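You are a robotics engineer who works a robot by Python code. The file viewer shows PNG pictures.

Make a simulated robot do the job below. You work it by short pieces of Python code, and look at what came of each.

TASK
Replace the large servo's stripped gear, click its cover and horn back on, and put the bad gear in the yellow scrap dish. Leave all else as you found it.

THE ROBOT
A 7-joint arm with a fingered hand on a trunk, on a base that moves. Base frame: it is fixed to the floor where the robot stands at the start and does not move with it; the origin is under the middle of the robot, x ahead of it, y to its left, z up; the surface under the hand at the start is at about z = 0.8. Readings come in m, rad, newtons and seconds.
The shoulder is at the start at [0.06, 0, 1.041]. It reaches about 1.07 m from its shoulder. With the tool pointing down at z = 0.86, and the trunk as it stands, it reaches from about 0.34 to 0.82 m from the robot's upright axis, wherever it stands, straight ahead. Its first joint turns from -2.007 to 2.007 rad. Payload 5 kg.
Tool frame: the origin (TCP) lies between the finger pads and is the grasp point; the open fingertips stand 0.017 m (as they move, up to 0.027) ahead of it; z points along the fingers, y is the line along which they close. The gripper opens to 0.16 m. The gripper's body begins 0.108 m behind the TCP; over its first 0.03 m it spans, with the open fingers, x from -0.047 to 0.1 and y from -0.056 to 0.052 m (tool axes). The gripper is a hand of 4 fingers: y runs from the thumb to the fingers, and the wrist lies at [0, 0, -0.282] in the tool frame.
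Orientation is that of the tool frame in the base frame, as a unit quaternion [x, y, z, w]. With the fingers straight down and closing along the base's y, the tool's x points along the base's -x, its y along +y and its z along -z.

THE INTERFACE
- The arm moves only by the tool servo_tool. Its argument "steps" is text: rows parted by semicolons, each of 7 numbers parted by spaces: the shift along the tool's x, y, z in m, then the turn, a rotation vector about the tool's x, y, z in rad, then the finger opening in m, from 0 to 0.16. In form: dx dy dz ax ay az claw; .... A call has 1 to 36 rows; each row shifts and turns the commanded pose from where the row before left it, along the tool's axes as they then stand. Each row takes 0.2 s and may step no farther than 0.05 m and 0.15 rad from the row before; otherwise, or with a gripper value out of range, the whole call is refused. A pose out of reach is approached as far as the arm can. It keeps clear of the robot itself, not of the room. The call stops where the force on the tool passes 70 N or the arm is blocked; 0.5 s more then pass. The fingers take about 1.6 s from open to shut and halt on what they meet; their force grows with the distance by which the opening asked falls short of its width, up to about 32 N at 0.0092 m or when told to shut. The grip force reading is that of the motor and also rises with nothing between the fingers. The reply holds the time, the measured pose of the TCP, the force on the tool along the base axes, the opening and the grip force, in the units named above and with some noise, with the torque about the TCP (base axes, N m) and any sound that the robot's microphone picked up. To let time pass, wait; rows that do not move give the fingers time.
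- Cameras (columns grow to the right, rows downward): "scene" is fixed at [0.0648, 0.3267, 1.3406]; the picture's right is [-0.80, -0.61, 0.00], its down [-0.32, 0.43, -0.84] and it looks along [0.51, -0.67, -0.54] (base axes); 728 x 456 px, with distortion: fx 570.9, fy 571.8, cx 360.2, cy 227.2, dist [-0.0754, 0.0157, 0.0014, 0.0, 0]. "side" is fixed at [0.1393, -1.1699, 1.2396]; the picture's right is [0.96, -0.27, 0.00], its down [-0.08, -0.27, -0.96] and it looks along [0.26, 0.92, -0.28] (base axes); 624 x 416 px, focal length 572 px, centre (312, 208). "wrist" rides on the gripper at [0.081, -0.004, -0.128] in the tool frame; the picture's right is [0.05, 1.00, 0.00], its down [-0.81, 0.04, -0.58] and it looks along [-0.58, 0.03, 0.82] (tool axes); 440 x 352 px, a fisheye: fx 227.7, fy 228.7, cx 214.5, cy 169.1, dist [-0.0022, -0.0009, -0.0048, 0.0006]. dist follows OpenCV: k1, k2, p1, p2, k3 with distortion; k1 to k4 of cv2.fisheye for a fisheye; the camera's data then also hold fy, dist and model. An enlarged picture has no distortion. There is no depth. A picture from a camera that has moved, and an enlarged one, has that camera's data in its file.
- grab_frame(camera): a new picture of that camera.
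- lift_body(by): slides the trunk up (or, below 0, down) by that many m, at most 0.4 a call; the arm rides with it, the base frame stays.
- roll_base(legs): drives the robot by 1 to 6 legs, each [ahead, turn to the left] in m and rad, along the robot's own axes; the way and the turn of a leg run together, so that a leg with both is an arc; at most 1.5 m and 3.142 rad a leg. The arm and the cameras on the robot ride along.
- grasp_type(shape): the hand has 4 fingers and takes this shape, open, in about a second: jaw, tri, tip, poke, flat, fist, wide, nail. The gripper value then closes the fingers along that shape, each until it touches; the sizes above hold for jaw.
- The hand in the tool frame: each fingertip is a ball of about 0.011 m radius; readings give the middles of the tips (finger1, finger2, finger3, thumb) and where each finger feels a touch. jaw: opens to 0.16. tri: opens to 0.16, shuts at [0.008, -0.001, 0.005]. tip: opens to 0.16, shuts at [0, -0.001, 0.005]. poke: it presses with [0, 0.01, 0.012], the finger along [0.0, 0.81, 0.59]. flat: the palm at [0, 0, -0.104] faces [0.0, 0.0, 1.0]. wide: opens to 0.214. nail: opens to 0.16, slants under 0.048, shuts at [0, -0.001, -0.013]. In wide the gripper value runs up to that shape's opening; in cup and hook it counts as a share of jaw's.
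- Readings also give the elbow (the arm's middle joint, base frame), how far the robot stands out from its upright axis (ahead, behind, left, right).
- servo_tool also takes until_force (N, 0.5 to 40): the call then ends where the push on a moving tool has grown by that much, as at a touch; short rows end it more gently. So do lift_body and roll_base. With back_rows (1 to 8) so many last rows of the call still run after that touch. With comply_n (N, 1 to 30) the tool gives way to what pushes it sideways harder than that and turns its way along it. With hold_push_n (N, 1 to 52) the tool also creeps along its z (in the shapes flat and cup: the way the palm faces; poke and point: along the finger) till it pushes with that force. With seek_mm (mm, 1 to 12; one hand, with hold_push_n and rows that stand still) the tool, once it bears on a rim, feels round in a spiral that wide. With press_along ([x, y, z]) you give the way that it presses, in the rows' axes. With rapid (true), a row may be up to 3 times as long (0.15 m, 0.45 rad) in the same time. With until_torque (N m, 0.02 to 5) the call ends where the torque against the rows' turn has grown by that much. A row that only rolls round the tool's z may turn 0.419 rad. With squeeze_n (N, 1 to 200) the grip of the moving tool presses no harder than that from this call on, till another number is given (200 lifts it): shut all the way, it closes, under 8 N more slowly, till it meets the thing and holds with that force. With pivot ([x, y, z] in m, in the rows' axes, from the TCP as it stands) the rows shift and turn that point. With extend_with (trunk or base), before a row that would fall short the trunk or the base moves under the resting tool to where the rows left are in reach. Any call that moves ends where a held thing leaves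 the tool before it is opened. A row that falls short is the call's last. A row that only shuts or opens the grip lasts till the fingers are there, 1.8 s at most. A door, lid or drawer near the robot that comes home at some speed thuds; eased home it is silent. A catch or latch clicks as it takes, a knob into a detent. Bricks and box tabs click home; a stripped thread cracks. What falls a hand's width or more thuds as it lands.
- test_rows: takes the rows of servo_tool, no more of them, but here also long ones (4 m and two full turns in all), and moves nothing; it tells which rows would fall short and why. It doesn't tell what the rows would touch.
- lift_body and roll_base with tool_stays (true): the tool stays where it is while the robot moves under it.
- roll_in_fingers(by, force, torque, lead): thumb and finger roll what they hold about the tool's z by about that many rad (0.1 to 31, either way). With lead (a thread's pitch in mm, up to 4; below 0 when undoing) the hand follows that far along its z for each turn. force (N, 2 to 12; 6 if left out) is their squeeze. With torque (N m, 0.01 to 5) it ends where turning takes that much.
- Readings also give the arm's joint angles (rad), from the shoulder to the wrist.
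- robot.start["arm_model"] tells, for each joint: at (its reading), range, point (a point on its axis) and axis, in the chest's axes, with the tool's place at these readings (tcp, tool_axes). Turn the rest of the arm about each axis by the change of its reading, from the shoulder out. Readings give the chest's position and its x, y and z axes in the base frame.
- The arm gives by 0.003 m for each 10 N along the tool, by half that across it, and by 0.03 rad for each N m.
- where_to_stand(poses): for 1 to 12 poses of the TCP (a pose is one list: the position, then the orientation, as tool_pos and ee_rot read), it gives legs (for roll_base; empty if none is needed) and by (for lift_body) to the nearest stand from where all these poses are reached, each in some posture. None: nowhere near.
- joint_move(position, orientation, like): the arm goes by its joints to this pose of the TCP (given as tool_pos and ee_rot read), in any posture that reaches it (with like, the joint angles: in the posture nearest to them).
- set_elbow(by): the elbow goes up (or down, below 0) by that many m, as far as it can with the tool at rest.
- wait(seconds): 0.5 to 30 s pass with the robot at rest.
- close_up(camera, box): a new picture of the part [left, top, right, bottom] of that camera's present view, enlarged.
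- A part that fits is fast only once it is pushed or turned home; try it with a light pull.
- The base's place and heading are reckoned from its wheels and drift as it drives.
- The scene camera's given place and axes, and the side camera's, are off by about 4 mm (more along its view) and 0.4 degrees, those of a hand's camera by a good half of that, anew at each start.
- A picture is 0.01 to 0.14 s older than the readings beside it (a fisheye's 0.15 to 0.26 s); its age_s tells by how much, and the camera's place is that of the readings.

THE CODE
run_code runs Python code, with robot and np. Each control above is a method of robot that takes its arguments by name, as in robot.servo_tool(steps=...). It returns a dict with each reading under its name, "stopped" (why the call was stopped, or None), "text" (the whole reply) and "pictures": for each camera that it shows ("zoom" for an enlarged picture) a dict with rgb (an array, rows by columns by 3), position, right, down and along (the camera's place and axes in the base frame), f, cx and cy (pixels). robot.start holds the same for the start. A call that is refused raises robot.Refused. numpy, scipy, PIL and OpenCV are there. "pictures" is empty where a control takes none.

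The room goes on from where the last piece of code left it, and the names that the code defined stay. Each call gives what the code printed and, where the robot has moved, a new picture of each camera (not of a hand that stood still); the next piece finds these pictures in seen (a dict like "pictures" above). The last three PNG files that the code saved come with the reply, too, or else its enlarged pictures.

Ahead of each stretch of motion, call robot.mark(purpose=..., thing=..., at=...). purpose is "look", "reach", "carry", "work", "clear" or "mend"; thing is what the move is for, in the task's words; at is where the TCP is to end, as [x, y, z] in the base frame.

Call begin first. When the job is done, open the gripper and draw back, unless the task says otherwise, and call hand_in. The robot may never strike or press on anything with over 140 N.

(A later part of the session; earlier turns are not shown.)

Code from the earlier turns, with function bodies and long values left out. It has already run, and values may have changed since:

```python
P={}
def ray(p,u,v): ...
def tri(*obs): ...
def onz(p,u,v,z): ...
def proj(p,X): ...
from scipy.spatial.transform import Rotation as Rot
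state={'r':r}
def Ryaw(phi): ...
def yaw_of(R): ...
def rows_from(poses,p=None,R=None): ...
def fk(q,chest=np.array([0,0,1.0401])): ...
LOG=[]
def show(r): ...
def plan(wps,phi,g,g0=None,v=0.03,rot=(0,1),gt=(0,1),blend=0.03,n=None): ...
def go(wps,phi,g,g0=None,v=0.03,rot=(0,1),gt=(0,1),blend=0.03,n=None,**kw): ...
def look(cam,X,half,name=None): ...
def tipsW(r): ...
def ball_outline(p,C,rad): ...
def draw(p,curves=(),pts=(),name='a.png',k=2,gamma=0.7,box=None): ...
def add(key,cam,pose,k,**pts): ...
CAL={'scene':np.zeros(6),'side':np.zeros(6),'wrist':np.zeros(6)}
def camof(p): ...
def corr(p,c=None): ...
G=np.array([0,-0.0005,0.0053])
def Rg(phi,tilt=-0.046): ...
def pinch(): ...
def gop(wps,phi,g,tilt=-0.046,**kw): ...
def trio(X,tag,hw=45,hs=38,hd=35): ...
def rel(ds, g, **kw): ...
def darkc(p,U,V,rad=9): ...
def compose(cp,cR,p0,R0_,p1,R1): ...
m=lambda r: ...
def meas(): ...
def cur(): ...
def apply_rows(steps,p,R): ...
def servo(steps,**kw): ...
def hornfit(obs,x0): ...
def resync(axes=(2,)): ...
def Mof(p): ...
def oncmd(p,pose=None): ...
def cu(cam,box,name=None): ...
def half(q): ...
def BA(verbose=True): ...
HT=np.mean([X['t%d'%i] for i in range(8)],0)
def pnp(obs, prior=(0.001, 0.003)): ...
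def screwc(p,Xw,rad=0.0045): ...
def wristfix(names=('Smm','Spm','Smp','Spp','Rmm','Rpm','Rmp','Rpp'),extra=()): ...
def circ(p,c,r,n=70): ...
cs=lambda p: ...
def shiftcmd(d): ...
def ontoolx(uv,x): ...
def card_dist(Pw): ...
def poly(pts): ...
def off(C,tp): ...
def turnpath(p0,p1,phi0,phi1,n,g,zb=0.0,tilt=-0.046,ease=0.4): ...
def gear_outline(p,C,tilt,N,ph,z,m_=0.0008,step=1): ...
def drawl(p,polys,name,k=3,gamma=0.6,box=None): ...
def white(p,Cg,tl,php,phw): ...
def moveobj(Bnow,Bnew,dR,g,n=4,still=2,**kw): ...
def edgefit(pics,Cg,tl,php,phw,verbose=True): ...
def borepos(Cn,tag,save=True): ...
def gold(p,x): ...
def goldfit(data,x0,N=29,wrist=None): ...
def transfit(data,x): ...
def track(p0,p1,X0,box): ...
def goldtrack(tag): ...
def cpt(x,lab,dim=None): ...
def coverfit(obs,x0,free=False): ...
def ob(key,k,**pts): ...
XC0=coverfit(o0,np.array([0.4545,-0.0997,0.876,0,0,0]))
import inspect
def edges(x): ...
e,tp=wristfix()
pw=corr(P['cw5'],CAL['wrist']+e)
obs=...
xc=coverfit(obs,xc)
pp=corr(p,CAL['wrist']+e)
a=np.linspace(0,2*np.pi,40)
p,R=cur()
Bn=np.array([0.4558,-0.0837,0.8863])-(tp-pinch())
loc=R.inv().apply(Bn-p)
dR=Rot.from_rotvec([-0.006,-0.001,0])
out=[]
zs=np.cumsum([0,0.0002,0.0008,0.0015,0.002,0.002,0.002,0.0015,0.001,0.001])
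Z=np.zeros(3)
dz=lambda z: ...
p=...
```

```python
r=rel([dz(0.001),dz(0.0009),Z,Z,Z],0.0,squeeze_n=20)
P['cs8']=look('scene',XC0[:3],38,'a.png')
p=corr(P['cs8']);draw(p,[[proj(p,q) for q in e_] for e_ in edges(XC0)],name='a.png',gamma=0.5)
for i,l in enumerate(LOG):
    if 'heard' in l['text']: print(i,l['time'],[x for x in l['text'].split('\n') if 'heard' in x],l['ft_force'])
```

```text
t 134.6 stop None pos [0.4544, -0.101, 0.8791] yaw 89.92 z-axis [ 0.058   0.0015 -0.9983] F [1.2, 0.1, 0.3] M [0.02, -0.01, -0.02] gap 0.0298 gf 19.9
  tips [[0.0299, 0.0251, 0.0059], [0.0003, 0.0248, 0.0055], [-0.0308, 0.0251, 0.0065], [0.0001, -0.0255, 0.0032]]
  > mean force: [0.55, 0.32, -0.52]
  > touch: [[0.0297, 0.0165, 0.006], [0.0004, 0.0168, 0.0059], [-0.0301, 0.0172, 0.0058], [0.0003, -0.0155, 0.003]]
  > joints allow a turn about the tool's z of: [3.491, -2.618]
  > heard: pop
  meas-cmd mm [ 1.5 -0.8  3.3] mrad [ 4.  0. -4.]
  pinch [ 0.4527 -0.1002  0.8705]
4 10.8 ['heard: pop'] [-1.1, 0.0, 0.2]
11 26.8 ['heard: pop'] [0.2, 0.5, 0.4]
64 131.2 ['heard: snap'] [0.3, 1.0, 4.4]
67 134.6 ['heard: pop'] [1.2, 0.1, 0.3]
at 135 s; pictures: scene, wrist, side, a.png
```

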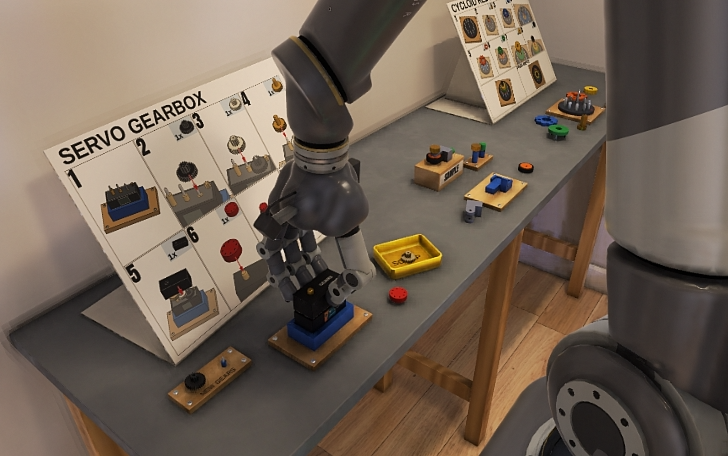

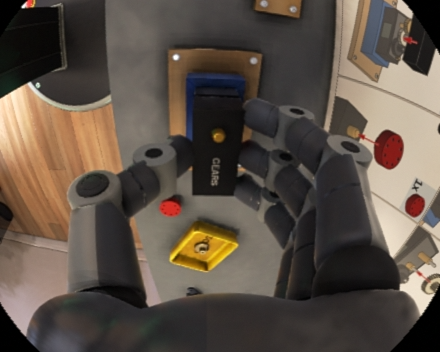

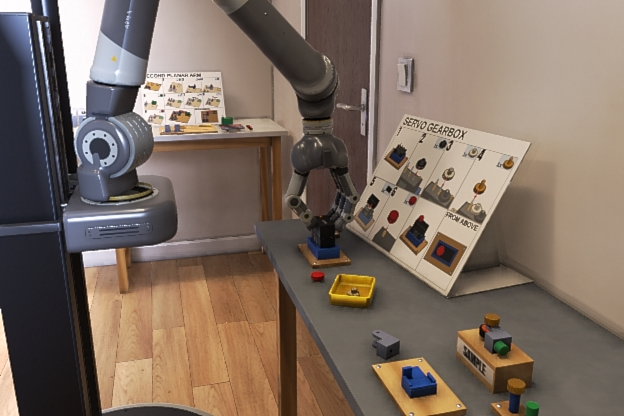

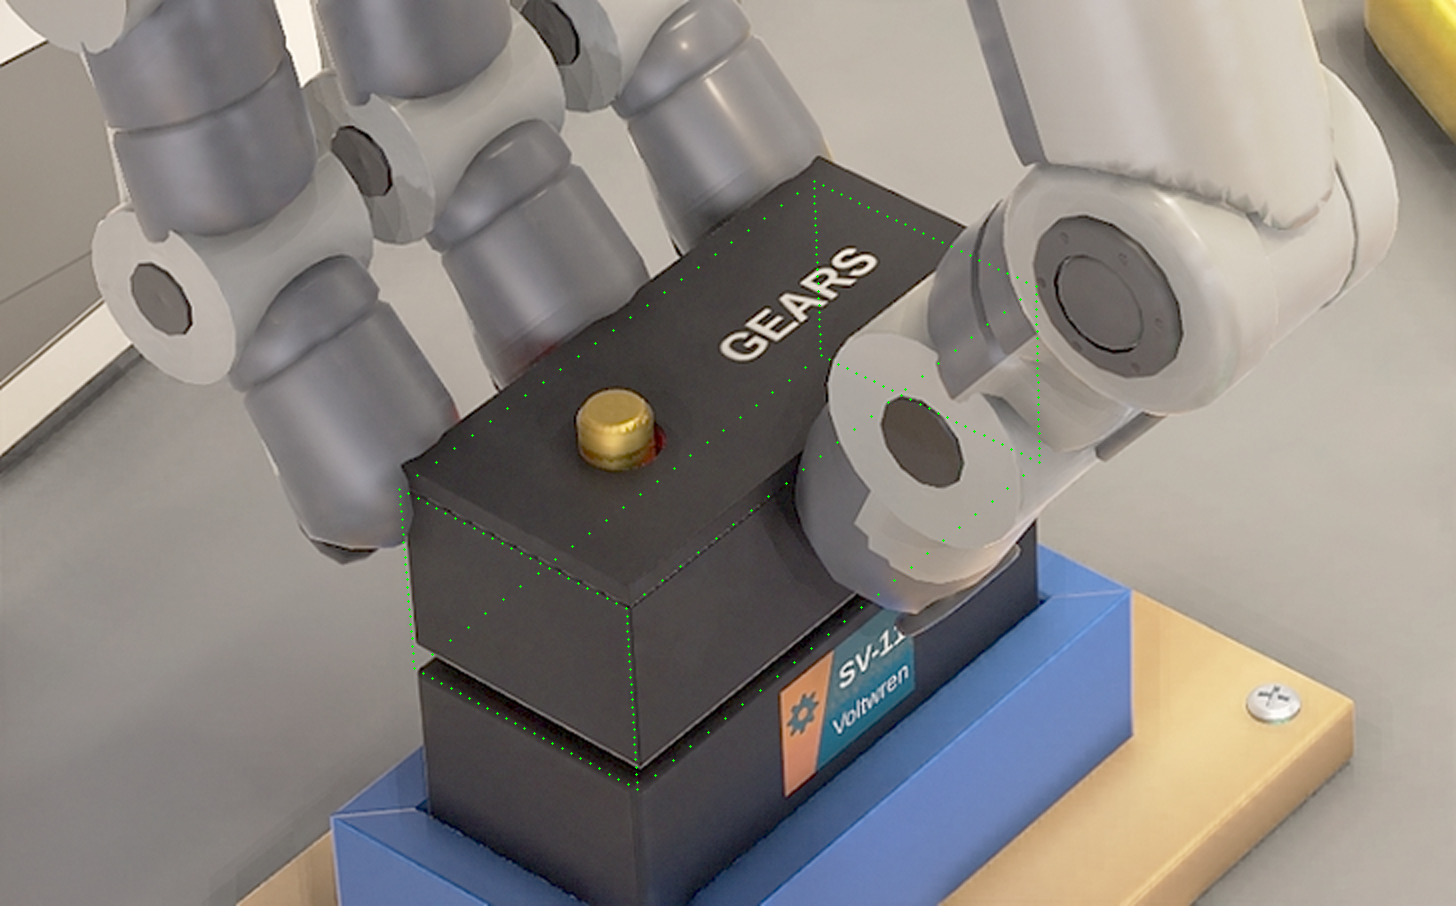

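```python
robot.mark(purpose='mend',thing='servo cover',at=[0.453,-0.1,0.872])
r=rel([np.array([0,0.0002,0.002]),np.array([0,0.0002,0.0015]),dz(0.0005),dz(-0.0015),dz(-0.002),dz(-0.002),dz(-0.002),dz(-0.0015),dz(-0.001),dz(-0.001),dz(-0.001),dz(-0.001),Z,Z,Z],0.0,squeeze_n=20,until_force=16)
P['cs9']=look('scene',XC0[:3],38,'a.png');P['cd9']=look('side',XC0[:3],30,'b.png')
for k,n in (('cs9','a.png'),('cd9','b.png')):
    p=corr(P[k]);draw(p,[[proj(p,q) for q in e_] for e_ in edges(XC0)],name=n,gamma=0.5)
```

```text
t 137.7 stop stopped in row 13: the force on the tool changed by as much as was asked; the commanded pose now lies on the row's line, as far along as the tool got pos [0.4536, -0.1, 0.8748] yaw 89.92 z-axis [ 0.058   0.0015 -0.9983] F [-1.2, 0.5, 2.8] M [0.01, -0.03, 0.02] gap 0.0301 gf 19.7
  tips [[0.0299, 0.0251, 0.0059], [0.0003, 0.0248, 0.0055], [-0.0308, 0.0251, 0.0065], [0.0001, -0.0255, 0.0032]]
  > touch: [[0.0301, 0.017, 0.0057], [0.0001, 0.0173, 0.0048], [-0.0307, 0.0167, 0.0052], [-0.0003, -0.0147, 0.0027]]
  > joints allow a turn about the tool's z of: [3.491, -2.618]
  > heard: snap
  > stopped in row 13: the force on the tool changed by as much as was asked; the commanded pose now lies on the row's line, as far along as the tool got
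  !! command pose needs resync
  meas-cmd mm [ 0.8 -0.2  8. ] mrad [ 4.  0. -4.]
  pinch [ 0.4526 -0.0998  0.8615]
at 138 s; pictures: scene, wrist, side, a.png, b.png
```

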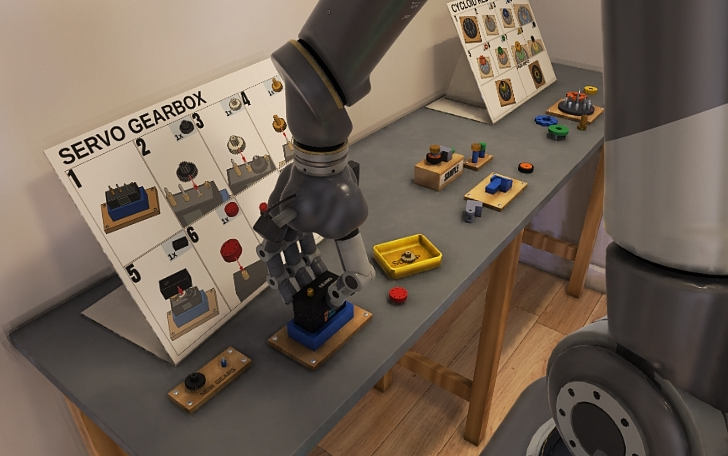

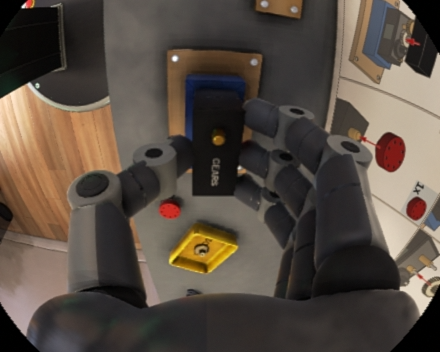

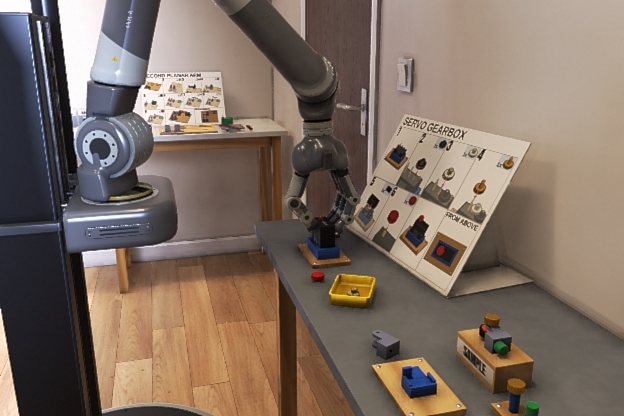

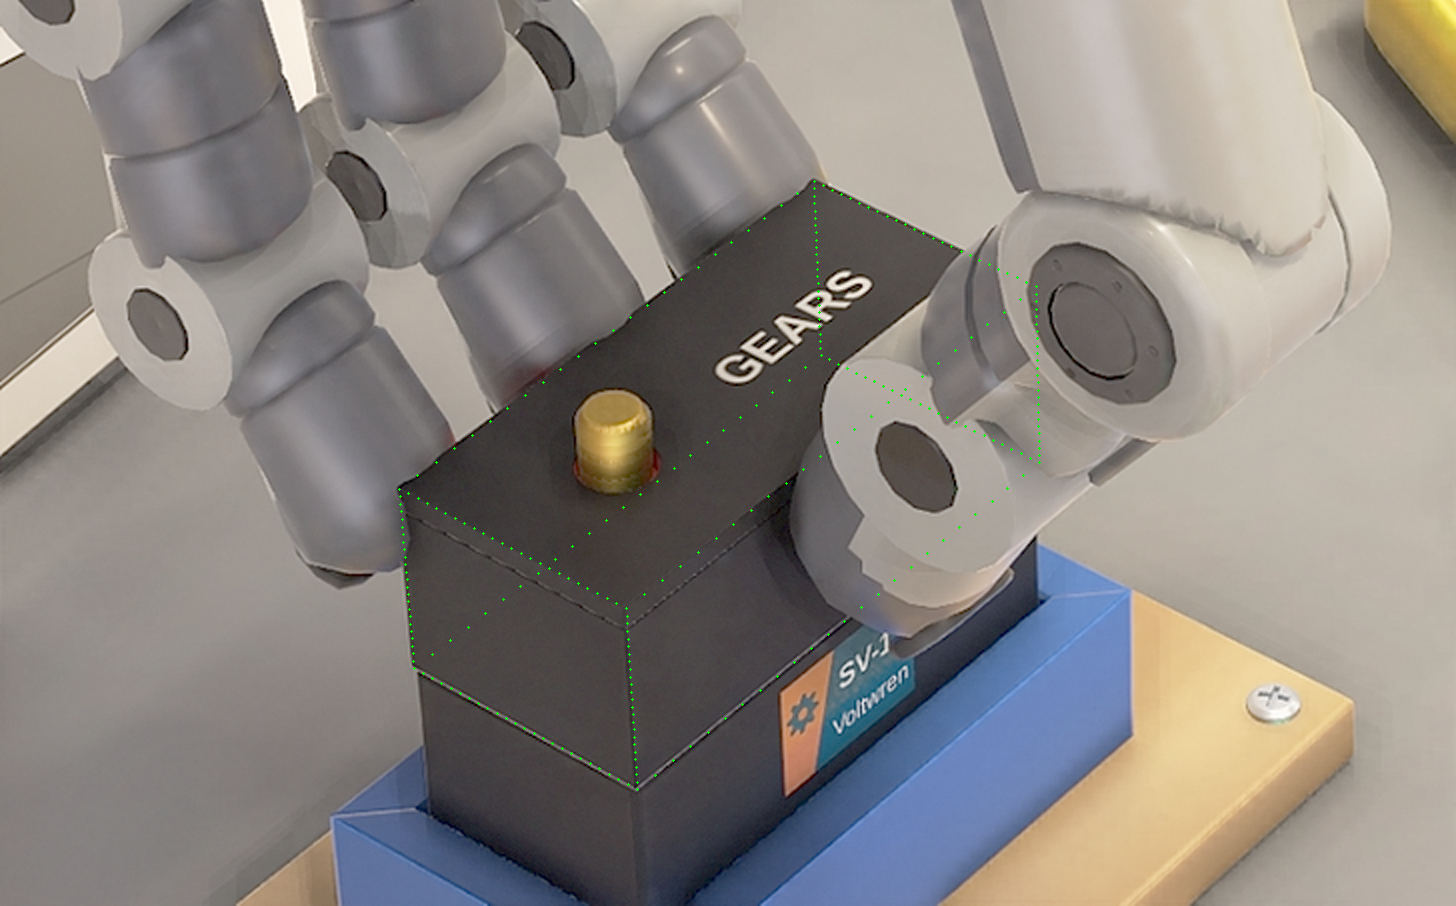

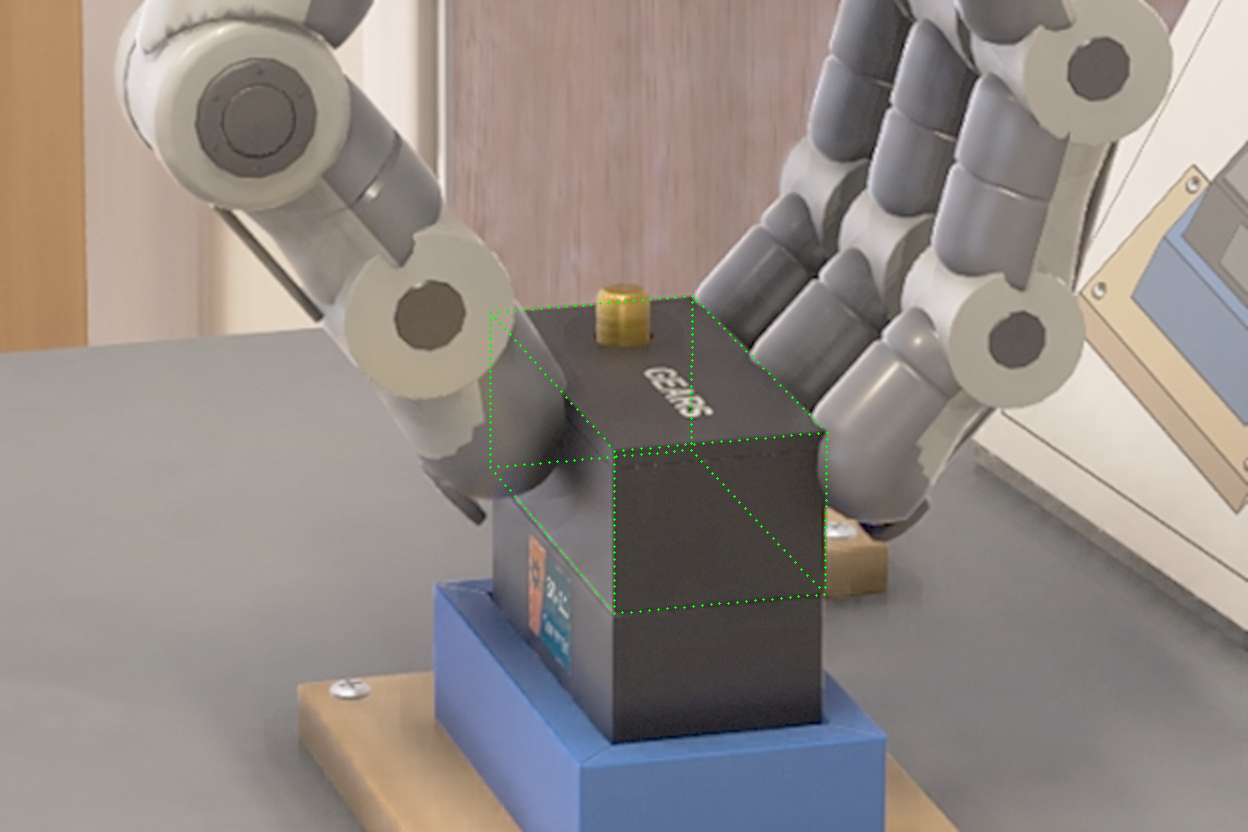

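```python
resync();shiftcmd([0,0,-0.0027])
robot.mark(purpose='work',thing='servo cover',at=[0.4535,-0.1,0.875])
def mf(r):
    l=[x for x in r['text'].split('\n') if x.startswith('mean force')]
    return np.array(eval(l[0].split(':')[1])) if l else np.array(r['ft_force'])
r=rel([dz(0.0005),dz(0.0005),Z,Z,Z],0.0,squeeze_n=20)
for k in range(4):
    f=mf(r)[2]
    if f<-1.2 or 'pop' in r['text']:break
    r=rel([dz(min(0.0008,max(0.0003,(f+1.6)/3500))),Z,Z,Z],0.0,squeeze_n=20)
P['cs10']=look('scene',XC0[:3],38,'a.png')
p=corr(P['cs10']);draw(p,[[proj(p,q) for q in e_] for e_ in edges(XC0)],name='a.png',gamma=0.5)
```

```text
resync pinch [ 0.4526 -0.0998  0.8695]
t 138.7 stop None pos [0.4536, -0.1, 0.8748] yaw 89.92 z-axis [ 0.058   0.0015 -0.9983] F [0.2, -0.2, 2.2] M [0.02, 0.02, 0.03] gap 0.0301 gf 19.7
  tips [[0.0299, 0.0251, 0.0059], [0.0003, 0.0248, 0.0055], [-0.0308, 0.0251, 0.0065], [0.0001, -0.0255, 0.0032]]
  > mean force: [0.49, -0.28, 2.42]
  > touch: [[0.0298, 0.0168, 0.0055], [0.0, 0.0165, 0.0048], [-0.0299, 0.0168, 0.0063], [-0.0002, -0.0146, 0.0025]]
  > joints allow a turn about the tool's z of: [3.491, -2.618]
  meas-cmd mm [ 0.8 -0.2  1.7] mrad [ 4.  0. -4.]
  pinch [ 0.4526 -0.0998  0.8678]
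t 139.6 stop None pos [0.4536, -0.1, 0.8749] yaw 89.84 z-axis [ 0.0523 -0.0013 -0.9986] F [-0.3, 0.8, -2.5] M [-0.02, 0.02, 0.03] gap 0.0303 gf 19.9
  tips [[0.0299, 0.0251, 0.0059], [0.0003, 0.0248, 0.0055], [-0.0308, 0.0251, 0.0065], [0.0001, -0.0255, 0.0032]]
  > mean force: [0.14, -0.39, -1.96]
  > touch: [[0.0302, 0.0165, 0.0048], [0.0002, 0.0169, 0.0052], [-0.0298, 0.0167, 0.0057], [-0.0001, -0.0159, 0.0024]]
  > joints allow a turn about the tool's z of: [3.491, -2.618]
  meas-cmd mm [ 0.8 -0.2  1. ] mrad [ 1.  6. -2.]
  pinch [ 0.4526 -0.0998  0.8686]
at 140 s; pictures: scene, wrist, side, a.png
```

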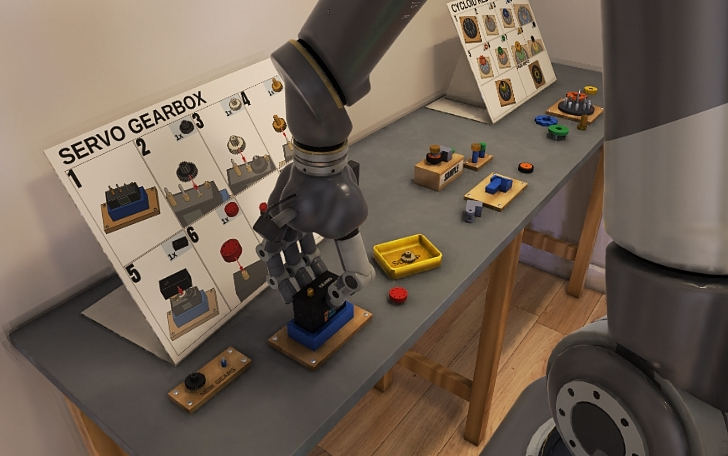

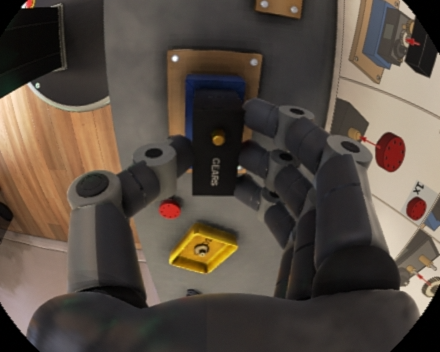

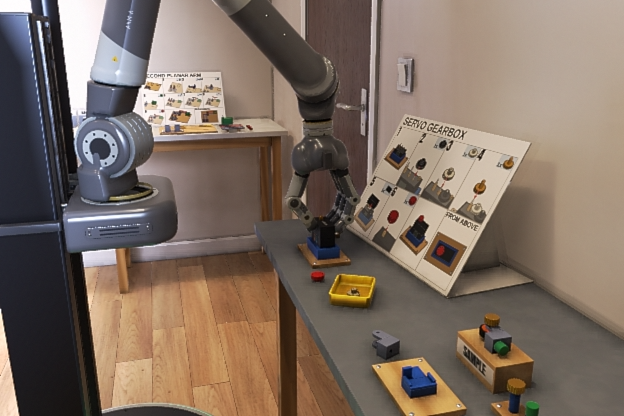

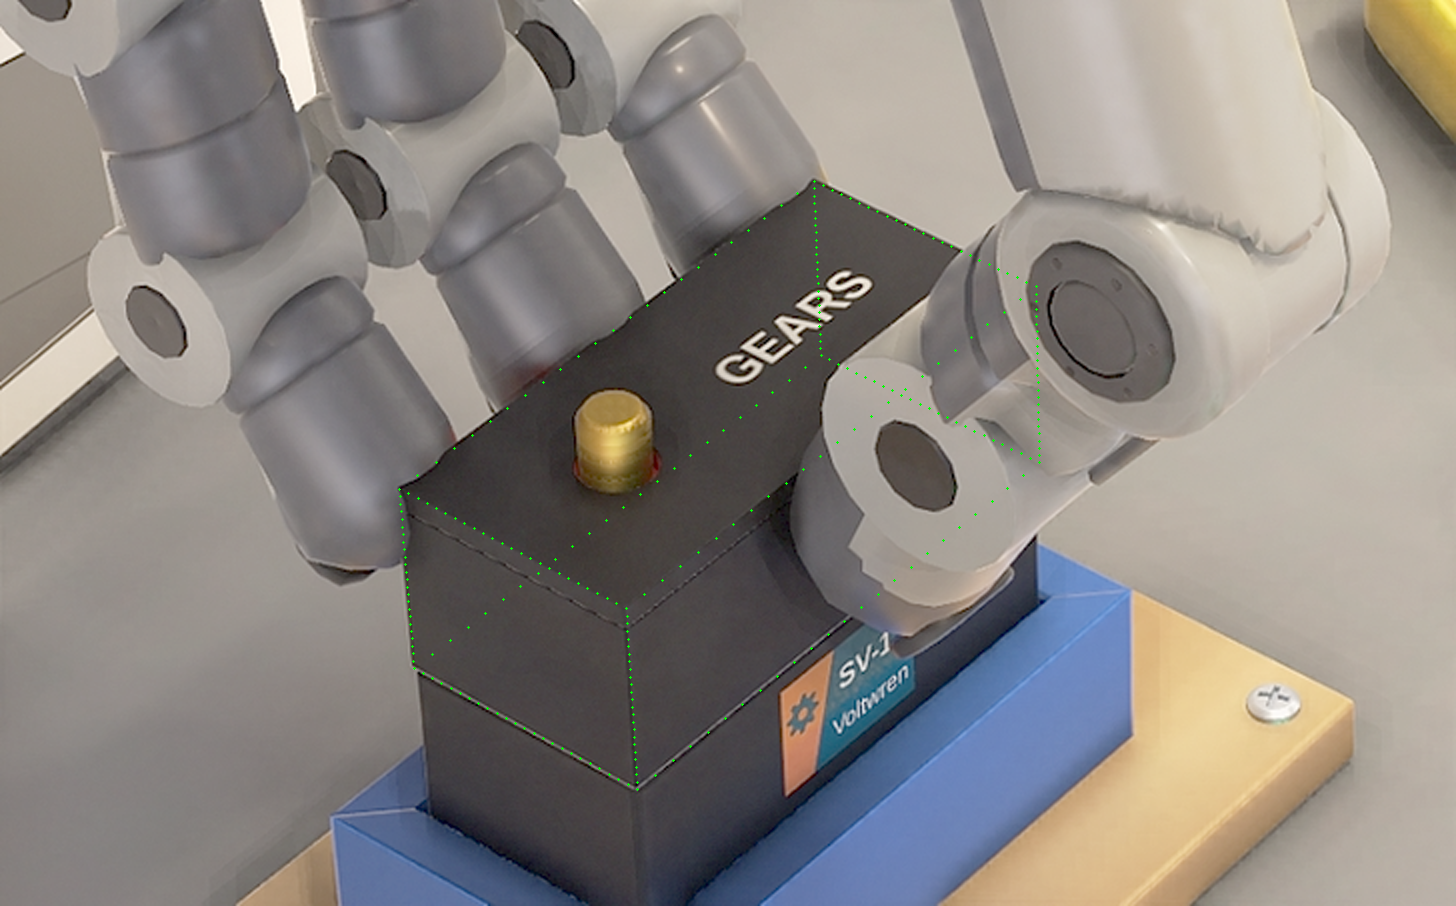

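```python
def brief(i):
    l=LOG[i];T={x.split(':')[0]:x.split(':',1)[1].strip() for x in l['text'].split('\n') if ':' in x}
    R=Rot.from_quat(l['ee_rot'])
    print(i,l['time'],T.get('shape'),'pos',l['tool_pos'],'zax',R.apply([0,0,1]).round(3),'F',T.get('mean force',T['ft_force']),'M',l['moment'],'gap',l['finger_gap'],'gf',l['gripper_force'],'|',l['stopped'] and l['stopped'][:30],T.get('heard',''))
    print('     tips',l['fingertips'][1],l['fingertips'][3],'touch',T.get('touch'))
for i in range(0,10):brief(i)
print('...')
for i in range(28,48):brief(i)
print(list(P.keys()))
```

```text
.0287, 0.0044] touch None
3 8.8 tip pos [0.4547, -0.0825, 0.8941] zax [ 0.045  0.006 -0.999] F [0.23, -0.5, -0.13] M [0.0, 0.02, 0.01] gap 0.0238 gf 22.2 | None 
     tips [0.0002, 0.0206, 0.0045] [0.0002, -0.0234, 0.0035] touch [-, [0.0007, 0.0121, 0.0045], -, [0.0013, -0.0135, 0.0033]]
4 10.8 tip pos [0.4541, -0.0804, 0.9139] zax [ 0.045  0.006 -0.999] F [-1.1, 0.0, 0.2] M [0.04, 0.02, 0.03] gap 0.0231 gf 22.1 | None pop
     tips [0.0002, 0.0206, 0.0045] [0.0002, -0.0234, 0.0035] touch [-, [0.0013, 0.0134, 0.0053], -, [0.0009, -0.0128, 0.0025]]
5 13.2 tip pos [0.4094, -0.2172, 0.8282] zax [ 0.028  0.003 -1.   ] F [-0.5, 0.4, 0.1] M [0.0, -0.03, -0.02] gap 0.0231 gf 22.1 | None 
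     tips [0.0002, 0.0206, 0.0045] [0.0002, -0.0234, 0.0035] touch [-, [0.0007, 0.0134, 0.0053], -, [0.0014, -0.0133, 0.003]]
6 15.6 tip pos [0.4087, -0.2178, 0.8193] zax [ 0.028  0.003 -1.   ] F [0.4, -1.0, 0.7] M [-0.01, 0.01, -0.02] gap 0.0231 gf 22.0 | stopped in row 10: the force o 
     tips [0.0002, 0.0206, 0.0045] [0.0002, -0.0234, 0.0035] touch [-, [0.0006, 0.0138, 0.0046], -, [0.001, -0.0137, 0.0036]]
7 17.3 tip pos [0.4096, -0.2185, 0.8199] zax [ 0.028  0.003 -1.   ] F [-0.1, -0.2, 1.7] M [0.01, 0.05, -0.01] gap 0.0411 gf 0.0 | None 
     tips [-0.0003, 0.029, 0.0061] [-0.0007, -0.0343, 0.003] touch [-, -, -, [-0.0009, -0.0384, 0.0186]]
8 19.2 tip pos [0.4417, -0.1388, 0.9307] zax [ 0.042 -0.    -0.999] F [-0.2, -0.5, -0.2] M [0.02, -0.03, 0.01] gap 0.0593 gf 0.0 | None 
     tips [-0.0002, 0.0411, 0.0062] [0.0003, -0.0415, 0.0038] touch None
9 22.0 jaw pos [0.4564, -0.0988, 0.873] zax [ 0.035  0.001 -0.999] F [0.4, 0.0, 0.7] M [-0.02, 0.01, 0.03] gap 0.0591 gf 0.1 | None 
     tips [-0.0002, 0.0352, 0.006] [-0.0003, -0.0478, 0.0035] touch None
...
28 61.1 tip pos [0.4514, -0.3012, 0.8273] zax [ 0.026  0.036 -0.999] F [-0.5, -0.4, 0.4] M [0.03, 0.0, -0.03] gap 0.0177 gf 6.7 | None 
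     tips [0.0006, 0.0193, 0.0056] [-0.0003, -0.0217, 0.0035] touch [-, [-0.0011, 0.0101, 0.0063], -, [0.0005, -0.0107, 0.0039]]
29 63.0 tip pos [0.4499, -0.3028, 0.8289] zax [ 0.028  0.036 -0.999] F [0.2, 0.4, 0.7] M [0.02, 0.01, 0.01] gap 0.0289 gf 0.1 | None 
     tips [0.0004, 0.0251, 0.0054] [-0.0005, -0.0267, 0.0043] touch None
30 67.2 tip pos [0.5025, 0.0284, 0.8469] zax [ 0.023  0.037 -0.999] F [0.55, -0.25, -0.04] M [-0.01, 0.01, 0.0] gap 0.0289 gf 0.0 | None 
     tips [0.0004, 0.0251, 0.0054] [-0.0005, -0.0267, 0.0043] touch None
31 68.5 tip pos [0.506, 0.0302, 0.8343] zax [-0.001  0.004 -1.   ] F [-0.35, -0.07, -0.14] M [0.02, -0.02, 0.01] gap 0.0289 gf 0.0 | None 
     tips [0.0004, 0.0251, 0.0054] [-0.0005, -0.0267, 0.0043] touch None
32 69.6 tip pos [0.5029, 0.0294, 0.8293] zax [ 0.001  0.004 -1.   ] F [0.25, 0.13, -0.34] M [-0.01, 0.02, -0.01] gap 0.0289 gf 0.1 | None 
     tips [0.0004, 0.0251, 0.0054] [-0.0005, -0.0267, 0.0043] touch None
33 70.5 tip pos [0.5046, 0.0307, 0.8289] zax [-0.001  0.004 -1.   ] F [-0.18, 0.26, -0.26] M [-0.03, 0.02, -0.03] gap 0.0255 gf 0.0 | None 
     tips [0.0003, 0.0223, 0.0061] [-0.0001, -0.0247, 0.0033] touch None
34 72.2 tip pos [0.5028, 0.0297, 0.8293] zax [-0.001  0.004 -1.   ] F [-0.65, -0.32, 0.19] M [0.02, 0.02, 0.03] gap 0.0215 gf 6.4 | None 
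     tips [0.0002, 0.0187, 0.0051] [-0.0002, -0.0216, 0.004] touch [-, [-0.002, 0.0101, 0.0062], -, [-0.0017, -0.0121, 0.006]]
35 73.3 tip pos [0.5033, 0.0308, 0.833] zax [-0.001  0.004 -1.   ] F [-0.6, -0.4, 2.8] M [0.01, 0.0, 0.02] gap 0.0177 gf 5.1 | None 
     tips [0.001, 0.0143, 0.0045] [0.0004, -0.0184, 0.0027] touch [-, [-0.0012, 0.009, 0.0126], -, [-0.0019, -0.0126, 0.0127]]
36 74.6 tip pos [0.5037, 0.0299, 0.8362] zax [-0.001  0.004 -1.   ] F [-0.5, 0.78, 3.68] M [0.06, 0.02, 0.0] gap 0.0118 gf 1.5 | None 
     tips [-0.0011, 0.013, 0.0049] [0.0001, -0.0161, 0.0031] touch [-, [-0.0006, 0.0094, 0.0135], -, [-0.0018, -0.0111, 0.0126]]
37 80.2 tip pos [0.5032, 0.0291, 0.8351] zax [-0.045  0.017 -0.999] F [0.19, -0.09, -0.33] M [0.01, 0.03, 0.0] gap 0.0302 gf 0.0 | None 
     tips [-0.0001, 0.0268, 0.0069] [-0.0001, -0.0281, 0.0037] touch None
38 81.5 tip pos [0.5051, 0.029, 0.8256] zax [-0.041  0.019 -0.999] F [-0.1, -0.06, 0.18] M [-0.01, -0.05, 0.03] gap 0.027 gf 0.1 | None 
     tips [0.0005, 0.0243, 0.006] [0.0002, -0.0259, 0.0043] touch None
39 83.3 tip pos [0.5043, 0.0293, 0.8262] zax [-0.052  0.021 -0.998] F [-0.7, 1.03, 3.46] M [0.04, 0.39, -0.01] gap 0.0232 gf 6.8 | None 
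     tips [0.0002, 0.0179, 0.0045] [0.0001, -0.0228, 0.0031] touch [[0.0294, 0.1063, 0.0067], [-0.0001, 0.01, 0.0033], -, [0.0015, -0.0177, 0.0095]]
40 84.9 tip pos [0.503, 0.0281, 0.8472] zax [-0.041  0.02  -0.999] F [0.8, 0.1, -0.4] M [0.0, -0.03, -0.02] gap 0.021 gf 3.5 | None 
     tips [-0.0005, 0.019, 0.0059] [0.0, -0.023, 0.0039] touch [-, [0.0004, 0.01, 0.006], -, [0.0, -0.0108, 0.0045]]
41 86.2 tip pos [0.4957, 0.021, 0.8832] zax [-0.038  0.025 -0.999] F [0.1, -0.1, -0.6] M [-0.01, 0.02, 0.02] gap 0.0202 gf 2.4 | None 
     tips [-0.0005, 0.019, 0.0059] [-0.0002, -0.0222, 0.0035] touch [-, [0.0005, 0.0109, 0.0063], -, [0.0001, -0.011, 0.0051]]
42 91.7 tip pos [0.4538, -0.1005, 0.8913] zax [ 0.047 -0.001 -0.999] F [0.0, 0.15, 0.36] M [0.03, -0.01, -0.02] gap 0.0187 gf 3.5 | None 
     tips [-0.0005, 0.019, 0.0059] [-0.0002, -0.0222, 0.0035] touch [-, [0.0004, 0.0109, 0.0059], -, [-0.0004, -0.0121, 0.0044]]
43 93.0 tip pos [0.4536, -0.1002, 0.8844] zax [ 0.096  0.001 -0.995] F [-0.11, 0.35, 0.34] M [-0.01, 0.01, -0.05] gap 0.0187 gf 3.0 | None 
     tips [-0.0005, 0.019, 0.0059] [-0.0002, -0.0222, 0.0035] touch [-, [0.0, 0.0102, 0.0064], -, [0.0004, -0.0115, 0.0051]]
44 94.0 tip pos [0.4534, -0.0989, 0.8825] zax [ 0.096  0.001 -0.995] F [-0.6, -0.4, 0.3] M [-0.02, 0.0, -0.04] gap 0.0187 gf 2.6 | None 
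     tips [-0.0005, 0.019, 0.0059] [-0.0002, -0.0222, 0.0035] touch [-, [-0.0001, 0.0103, 0.0059], -, [-0.0007, -0.0105, 0.0049]]
45 94.9 tip pos [0.4555, -0.099, 0.8819] zax [ 0.096  0.001 -0.995] F [0.5, 0.1, 0.0] M [0.02, 0.0, -0.05] gap 0.0187 gf 3.6 | None 
     tips [-0.0005, 0.019, 0.0059] [-0.0002, -0.0222, 0.0035] touch [-, [-0.0005, 0.01, 0.0056], -, [0.0007, -0.011, 0.0046]]
46 96.3 tip pos [0.4543, -0.0996, 0.8769] zax [ 0.096  0.001 -0.995] F [0.1, -0.5, -0.5] M [-0.02, 0.01, -0.01] gap 0.0187 gf 3.3 | None 
     tips [-0.0005, 0.019, 0.0059] [-0.0002, -0.0222, 0.0035] touch [-, [-0.0007, 0.0096, 0.0051], -, [-0.0001, -0.0108, 0.0057]]
47 98.5 tip pos [0.4549, -0.1003, 0.8684] zax [ 0.096  0.001 -0.995] F [-0.01, 0.07, 1.51] M [0.0, 0.01, 0.02] gap 0.0187 gf 2.9 | None 
     tips [-0.0005, 0.019, 0.0059] [-0.0002, -0.0222, 0.0035] touch [-, [0.0003, 0.0091, 0.0056], -, [-0.0002, -0.0136, 0.007]]
['sc1', 'sd1', 'w1', 'sc2', 'f1', 'f2', 'f3', 'w0_servo', 'w0_rack', 'w2', 'sc3', 'sd3', 'w2b', 'w2c', 'h1w', 'h1s', 'h1d', 'h2w', 'h2s', 'h2d', 'h3w', 'h3s', 'h3d', 'z1', 'z2', 'h4w', 'h4s', 'h4d', 'h5w', 'h5s', 'h5d', 'ht', 'htd', 'w3', 'w3h', 'sd4', 'c1w', 'c1s', 'c1d', 'c2w', 'c2s', 'c2d', 'c3w', 'c3s', 'c3d', 'g0s', 'g0d', 'c4s', 'g1w', 'g1s', 'g1d', 'r1s', 'gold0', 'g2w', 'g2s', 'g2d', 'g3w', 'g3s', 'g3d', 'g4w', 'g4s', 'g4d', 'g5w', 'g5s', 'g5d', 'g6w', 'g6s', 'g6d', 'w4w', 'w4s', 'w4d', 'w5w', 'w5s', 'w5d', 'z3', 'w6w', 'w6s', 'w6d', 'w7s', 'dd', 'ds', 'w7d', 'd1w', 'd1s', 'd1d', 'b1s', 'b1d', 'r2w', 'r2s', 'r2d', 'ds2', 'r3w', 'r3s', 'r3d', 'r3c', 'r4w', 'r4s', 'r4d', 'r5w', 'r5s', 'r5d', 'r6w', 'r6s', 'r6d', 'r7w', 'r7s', 'r7d', 'r8w', 'r8s', 'r8d', 'r9w', 'r9s', 'r9d', 'r10w', 'r10s', 'r10d', 'r11w', 'r11s', 'r11d', 'r12w', 'n1w', 'n1s', 'n1d', 'n2w', 'n2s',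 'n2d', 'n3s', 'n3d', 'n4s', 'n4d', 'n5s', 'n5d', 'n6s', 'n6d', 'n6w', 'g7w', 'g7s', 'g7d', 'n7s', 'g8w', 'g8d', 'g9w', 'g9s', 'g9d', 'g10w', 'g10s', 'g10d', 'q1w', 'q1s', 'q1d', 'q2w', 'q2s', 'q2d', 'q3s', 'q3d', 'q4s', 'q4d', 'k1w', 'k1s', 'k1d', 'cv_s', 'cv_d', 'cv_w', 'cw1', 'cs1', 'cw2', 'cs2', 'cs3', 'cd3', 'cw3', 'cs4', 'cd4', 'cw4', 'cs5', 'cd5', 'cw5', 'cw5h', 'cs6', 'cd6', 'cw6', 'cs7', 'cd7', 'cs8', 'cs9', 'cd9', 'cs10']
at 140 s; pictures: none, as the robot has not moved
```

```python
for k,n in (('h4d','a.png'),('h5d','b.png')):
    draw(corr(P[k]),name=n,gamma=0.6)
p=look('side',HT-[0,0,0.005],14,'c.png');pp=corr(p)
a=np.linspace(0,2*np.pi,40)
circ=lambda c,r:[proj(pp,np.array(c)+r*np.array([np.cos(t),np.sin(t),0])) for t in a]
draw(pp,[circ(HT,0.013),circ(HT-[0,0,0.0132],0.0065)],name='c.png',gamma=0.6)
print(HT)
```

```text
[ 0.40911163 -0.21742551  0.8131732 ]
at 140 s; pictures: a.png, b.png, c.png
```

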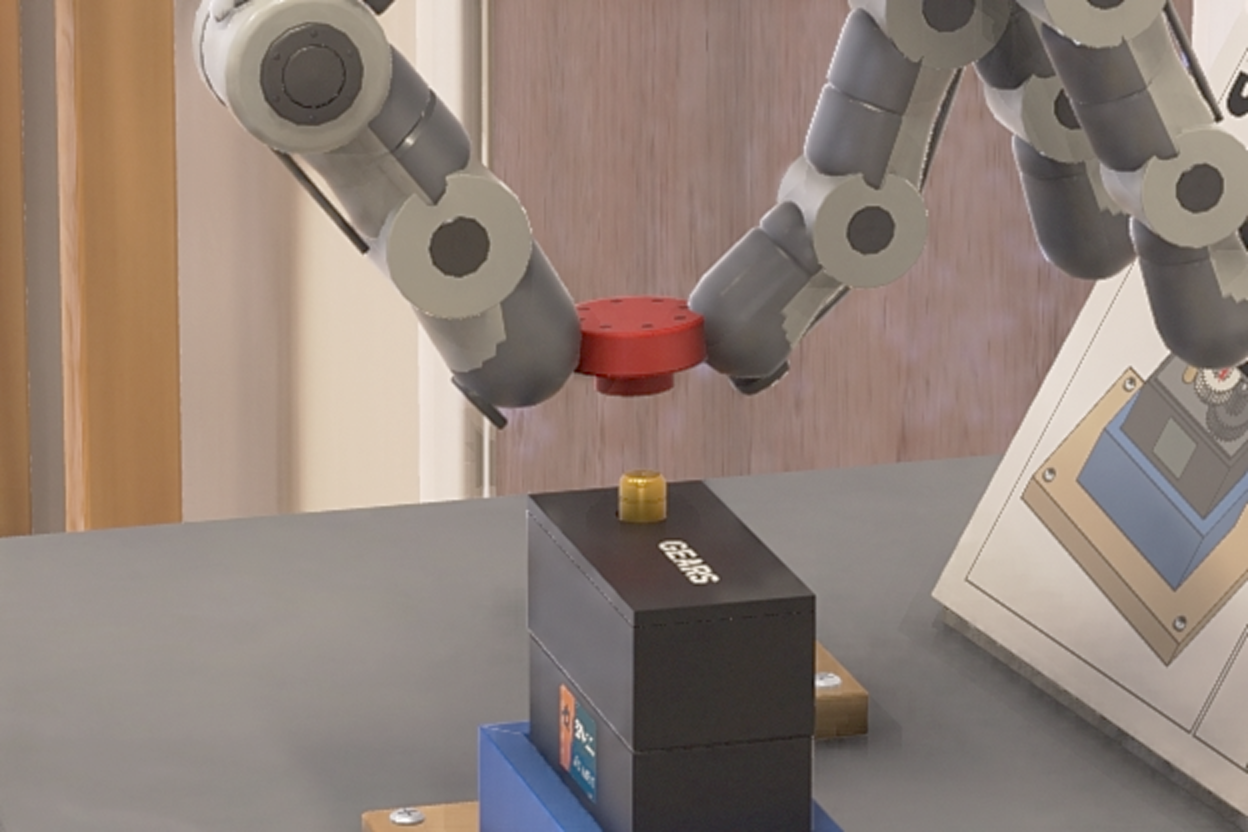

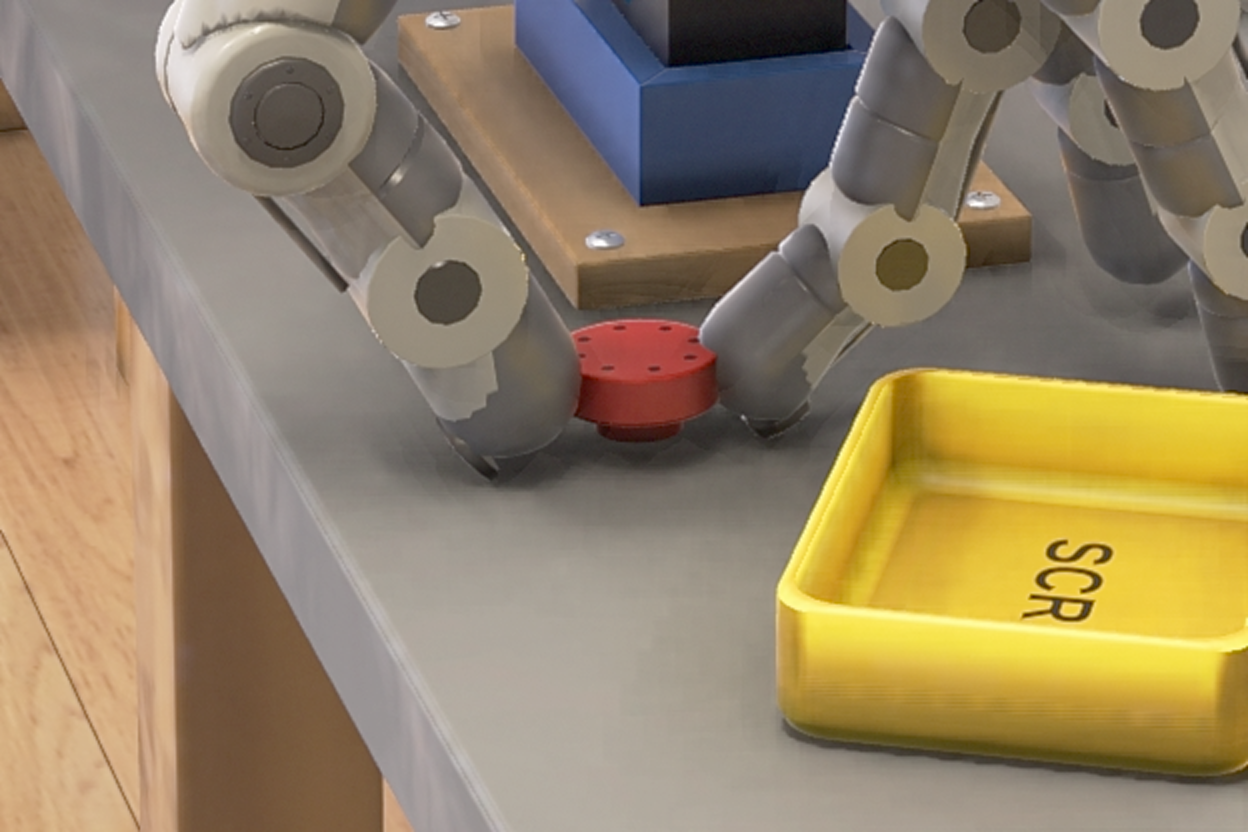

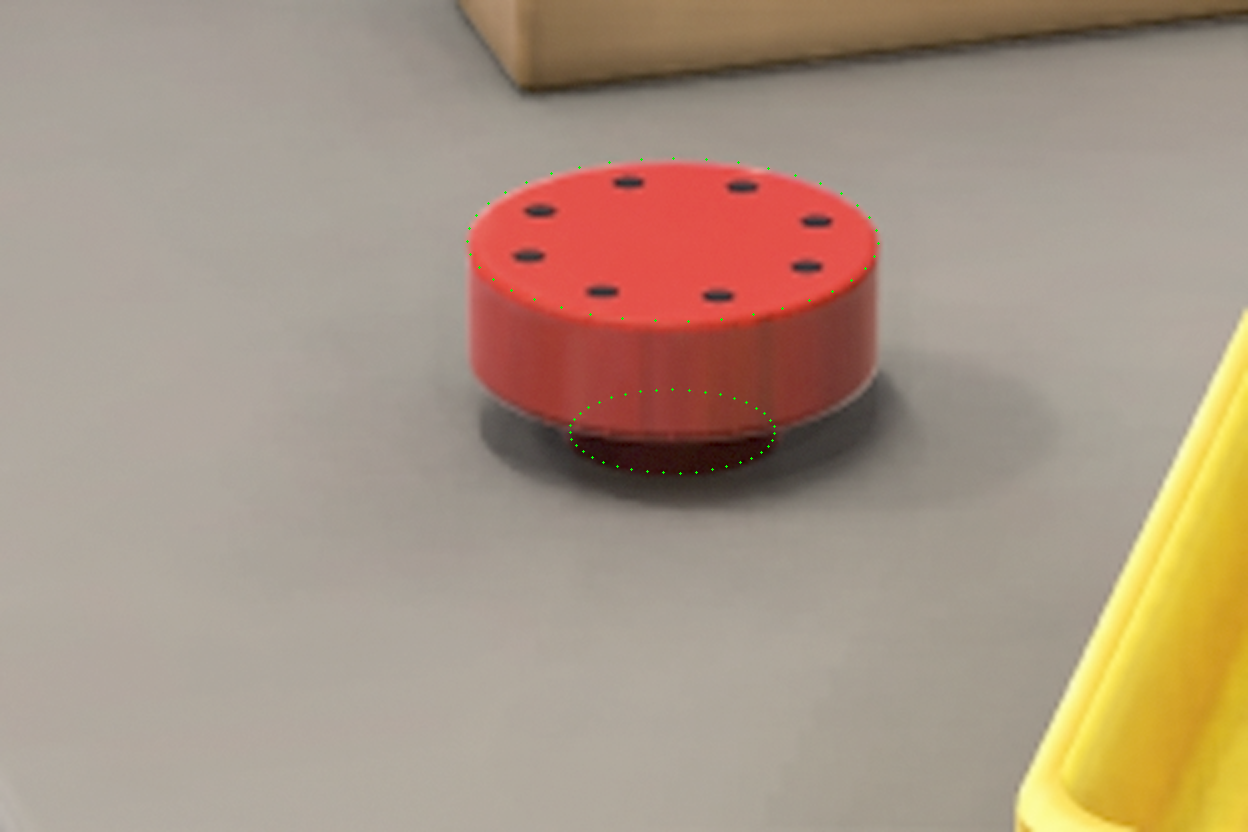

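```python
robot.mark(purpose='clear',thing='servo cover',at=[0.442,-0.125,0.93])
r=rel([dz(-0.0004),Z,Z],[0.05,0.05,0.05])
r=gop([[0.4526,-0.0998,0.900],[0.442,-0.125,0.925]],90,0.06,tilt=-0.03,g0=0.05)
robot.mark(purpose='reach',thing='servo horn',at=[0.409,-0.2174,0.845])
r=robot.grasp_type(shape='nail');state['r']=r;state['g']=0.16;show(r)
r=gop([[0.417,-0.195,0.905],[0.409,-0.2174,0.872],[0.409,-0.2174,0.84]],90,0.038,tilt=0.0,g0=0.16,v=0.10)
P['p1s']=look('scene',HT+[0.03,0,0.02],50,'a.png');P['p1d']=look('side',HT+[0.03,0,0.025],42,'b.png');P['p1w']=look('wrist',HT,60,'c.png')
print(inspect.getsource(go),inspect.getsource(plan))
```

```text
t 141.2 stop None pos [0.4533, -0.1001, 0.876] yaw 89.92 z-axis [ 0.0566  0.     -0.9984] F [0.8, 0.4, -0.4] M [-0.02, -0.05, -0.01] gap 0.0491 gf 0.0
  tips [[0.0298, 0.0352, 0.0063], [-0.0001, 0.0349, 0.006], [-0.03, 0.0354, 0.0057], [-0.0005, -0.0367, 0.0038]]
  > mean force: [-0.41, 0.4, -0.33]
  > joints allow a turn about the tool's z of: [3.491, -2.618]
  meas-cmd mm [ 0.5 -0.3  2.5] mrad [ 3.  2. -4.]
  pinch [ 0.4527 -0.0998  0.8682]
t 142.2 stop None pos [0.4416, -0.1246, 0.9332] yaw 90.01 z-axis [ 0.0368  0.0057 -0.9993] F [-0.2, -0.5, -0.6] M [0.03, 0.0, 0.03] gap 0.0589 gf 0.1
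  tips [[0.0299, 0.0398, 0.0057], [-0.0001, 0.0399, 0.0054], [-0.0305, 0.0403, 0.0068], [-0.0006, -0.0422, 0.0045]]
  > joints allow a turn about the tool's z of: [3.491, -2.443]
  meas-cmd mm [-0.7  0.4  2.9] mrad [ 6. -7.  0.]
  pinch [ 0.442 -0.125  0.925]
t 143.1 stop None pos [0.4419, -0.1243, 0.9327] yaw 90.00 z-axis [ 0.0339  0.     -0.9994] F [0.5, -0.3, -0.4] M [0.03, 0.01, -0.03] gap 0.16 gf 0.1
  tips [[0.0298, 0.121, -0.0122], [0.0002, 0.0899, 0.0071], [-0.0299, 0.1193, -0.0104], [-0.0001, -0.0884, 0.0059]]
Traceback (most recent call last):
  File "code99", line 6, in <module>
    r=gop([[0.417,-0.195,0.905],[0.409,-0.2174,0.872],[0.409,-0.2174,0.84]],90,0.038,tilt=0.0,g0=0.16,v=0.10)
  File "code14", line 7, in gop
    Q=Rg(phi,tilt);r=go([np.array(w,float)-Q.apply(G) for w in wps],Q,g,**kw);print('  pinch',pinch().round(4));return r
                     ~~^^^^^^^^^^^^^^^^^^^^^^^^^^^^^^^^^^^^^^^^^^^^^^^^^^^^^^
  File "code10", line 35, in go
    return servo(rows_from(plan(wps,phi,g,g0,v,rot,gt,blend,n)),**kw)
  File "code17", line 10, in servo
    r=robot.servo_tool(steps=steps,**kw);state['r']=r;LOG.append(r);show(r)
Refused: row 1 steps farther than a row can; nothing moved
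at 143 s; pictures: scene, wrist, side
```

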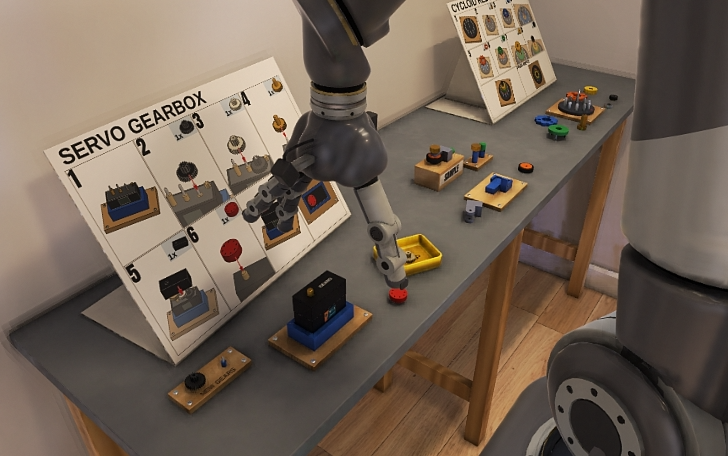

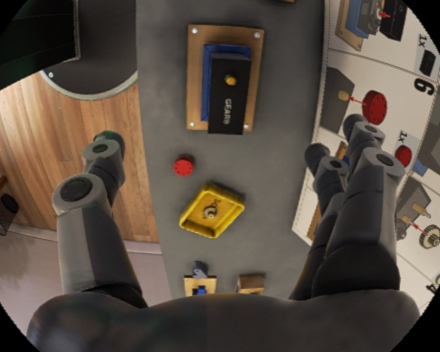

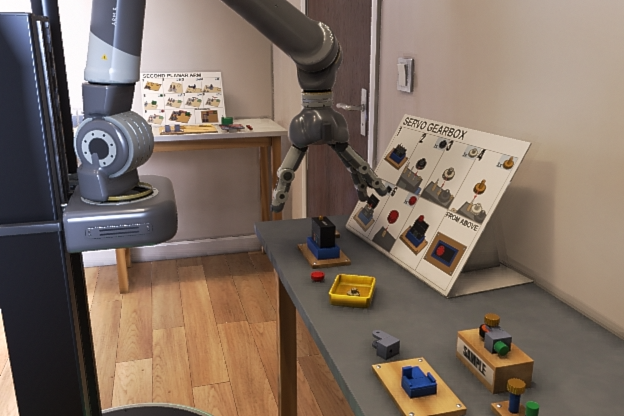

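```python
Q=Rg(90,0.0)
wp=[np.array(w,float)-Q.apply(G) for w in [[0.417,-0.195,0.905],[0.409,-0.2174,0.872],[0.409,-0.2174,0.84]]]
pl=plan(wp,Q,0.038,0.16,0.022)
for p_,R_,g_ in pl:print(np.round(p_,3),round(g_,3))
```

```text
[ 0.439 -0.135  0.928] 0.151
[ 0.434 -0.148  0.924] 0.139
[ 0.428 -0.165  0.919] 0.124
[ 0.422 -0.182  0.913] 0.107
[ 0.416 -0.199  0.902] 0.091
[ 0.412 -0.21   0.887] 0.074
[ 0.41  -0.216  0.871] 0.059
[ 0.41  -0.217  0.856] 0.047
[ 0.41  -0.217  0.845] 0.038
at 143 s; pictures: none, as the robot has not moved
```

```python
r=gop([[0.417,-0.195,0.905],[0.409,-0.2174,0.872],[0.409,-0.2174,0.835]],90,0.038,tilt=0.0,g0=0.14,v=0.02,gt=(0,0.75))
P['p1s']=look('scene',HT+[0.03,0,0.02],50,'a.png');P['p1d']=look('side',HT+[0.03,0,0.025],42,'b.png');P['p1w']=look('wrist',HT,60,'c.png')
```

```text
t 145.6 stop None pos [0.409, -0.218, 0.8418] yaw 90.41 z-axis [ 0.0057  0.0028 -1.    ] F [0.3, -0.4, -0.1] M [0.01, -0.02, 0.0] gap 0.042 gf 0.0
  tips [[0.0302, 0.1234, -0.0135], [0.0, 0.028, -0.0123], [-0.0301, 0.124, -0.0151], [-0.0001, -0.0358, -0.0111]]
  > joints allow a turn about the tool's z of: [5.934, -2.793]
  meas-cmd mm [-0.5 -0.6  1.5] mrad [ 3. -6. -7.]
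  pinch [ 0.409  -0.2174  0.835 ]
at 146 s; pictures: scene, wrist, side, a.png, b.png, c.png
```

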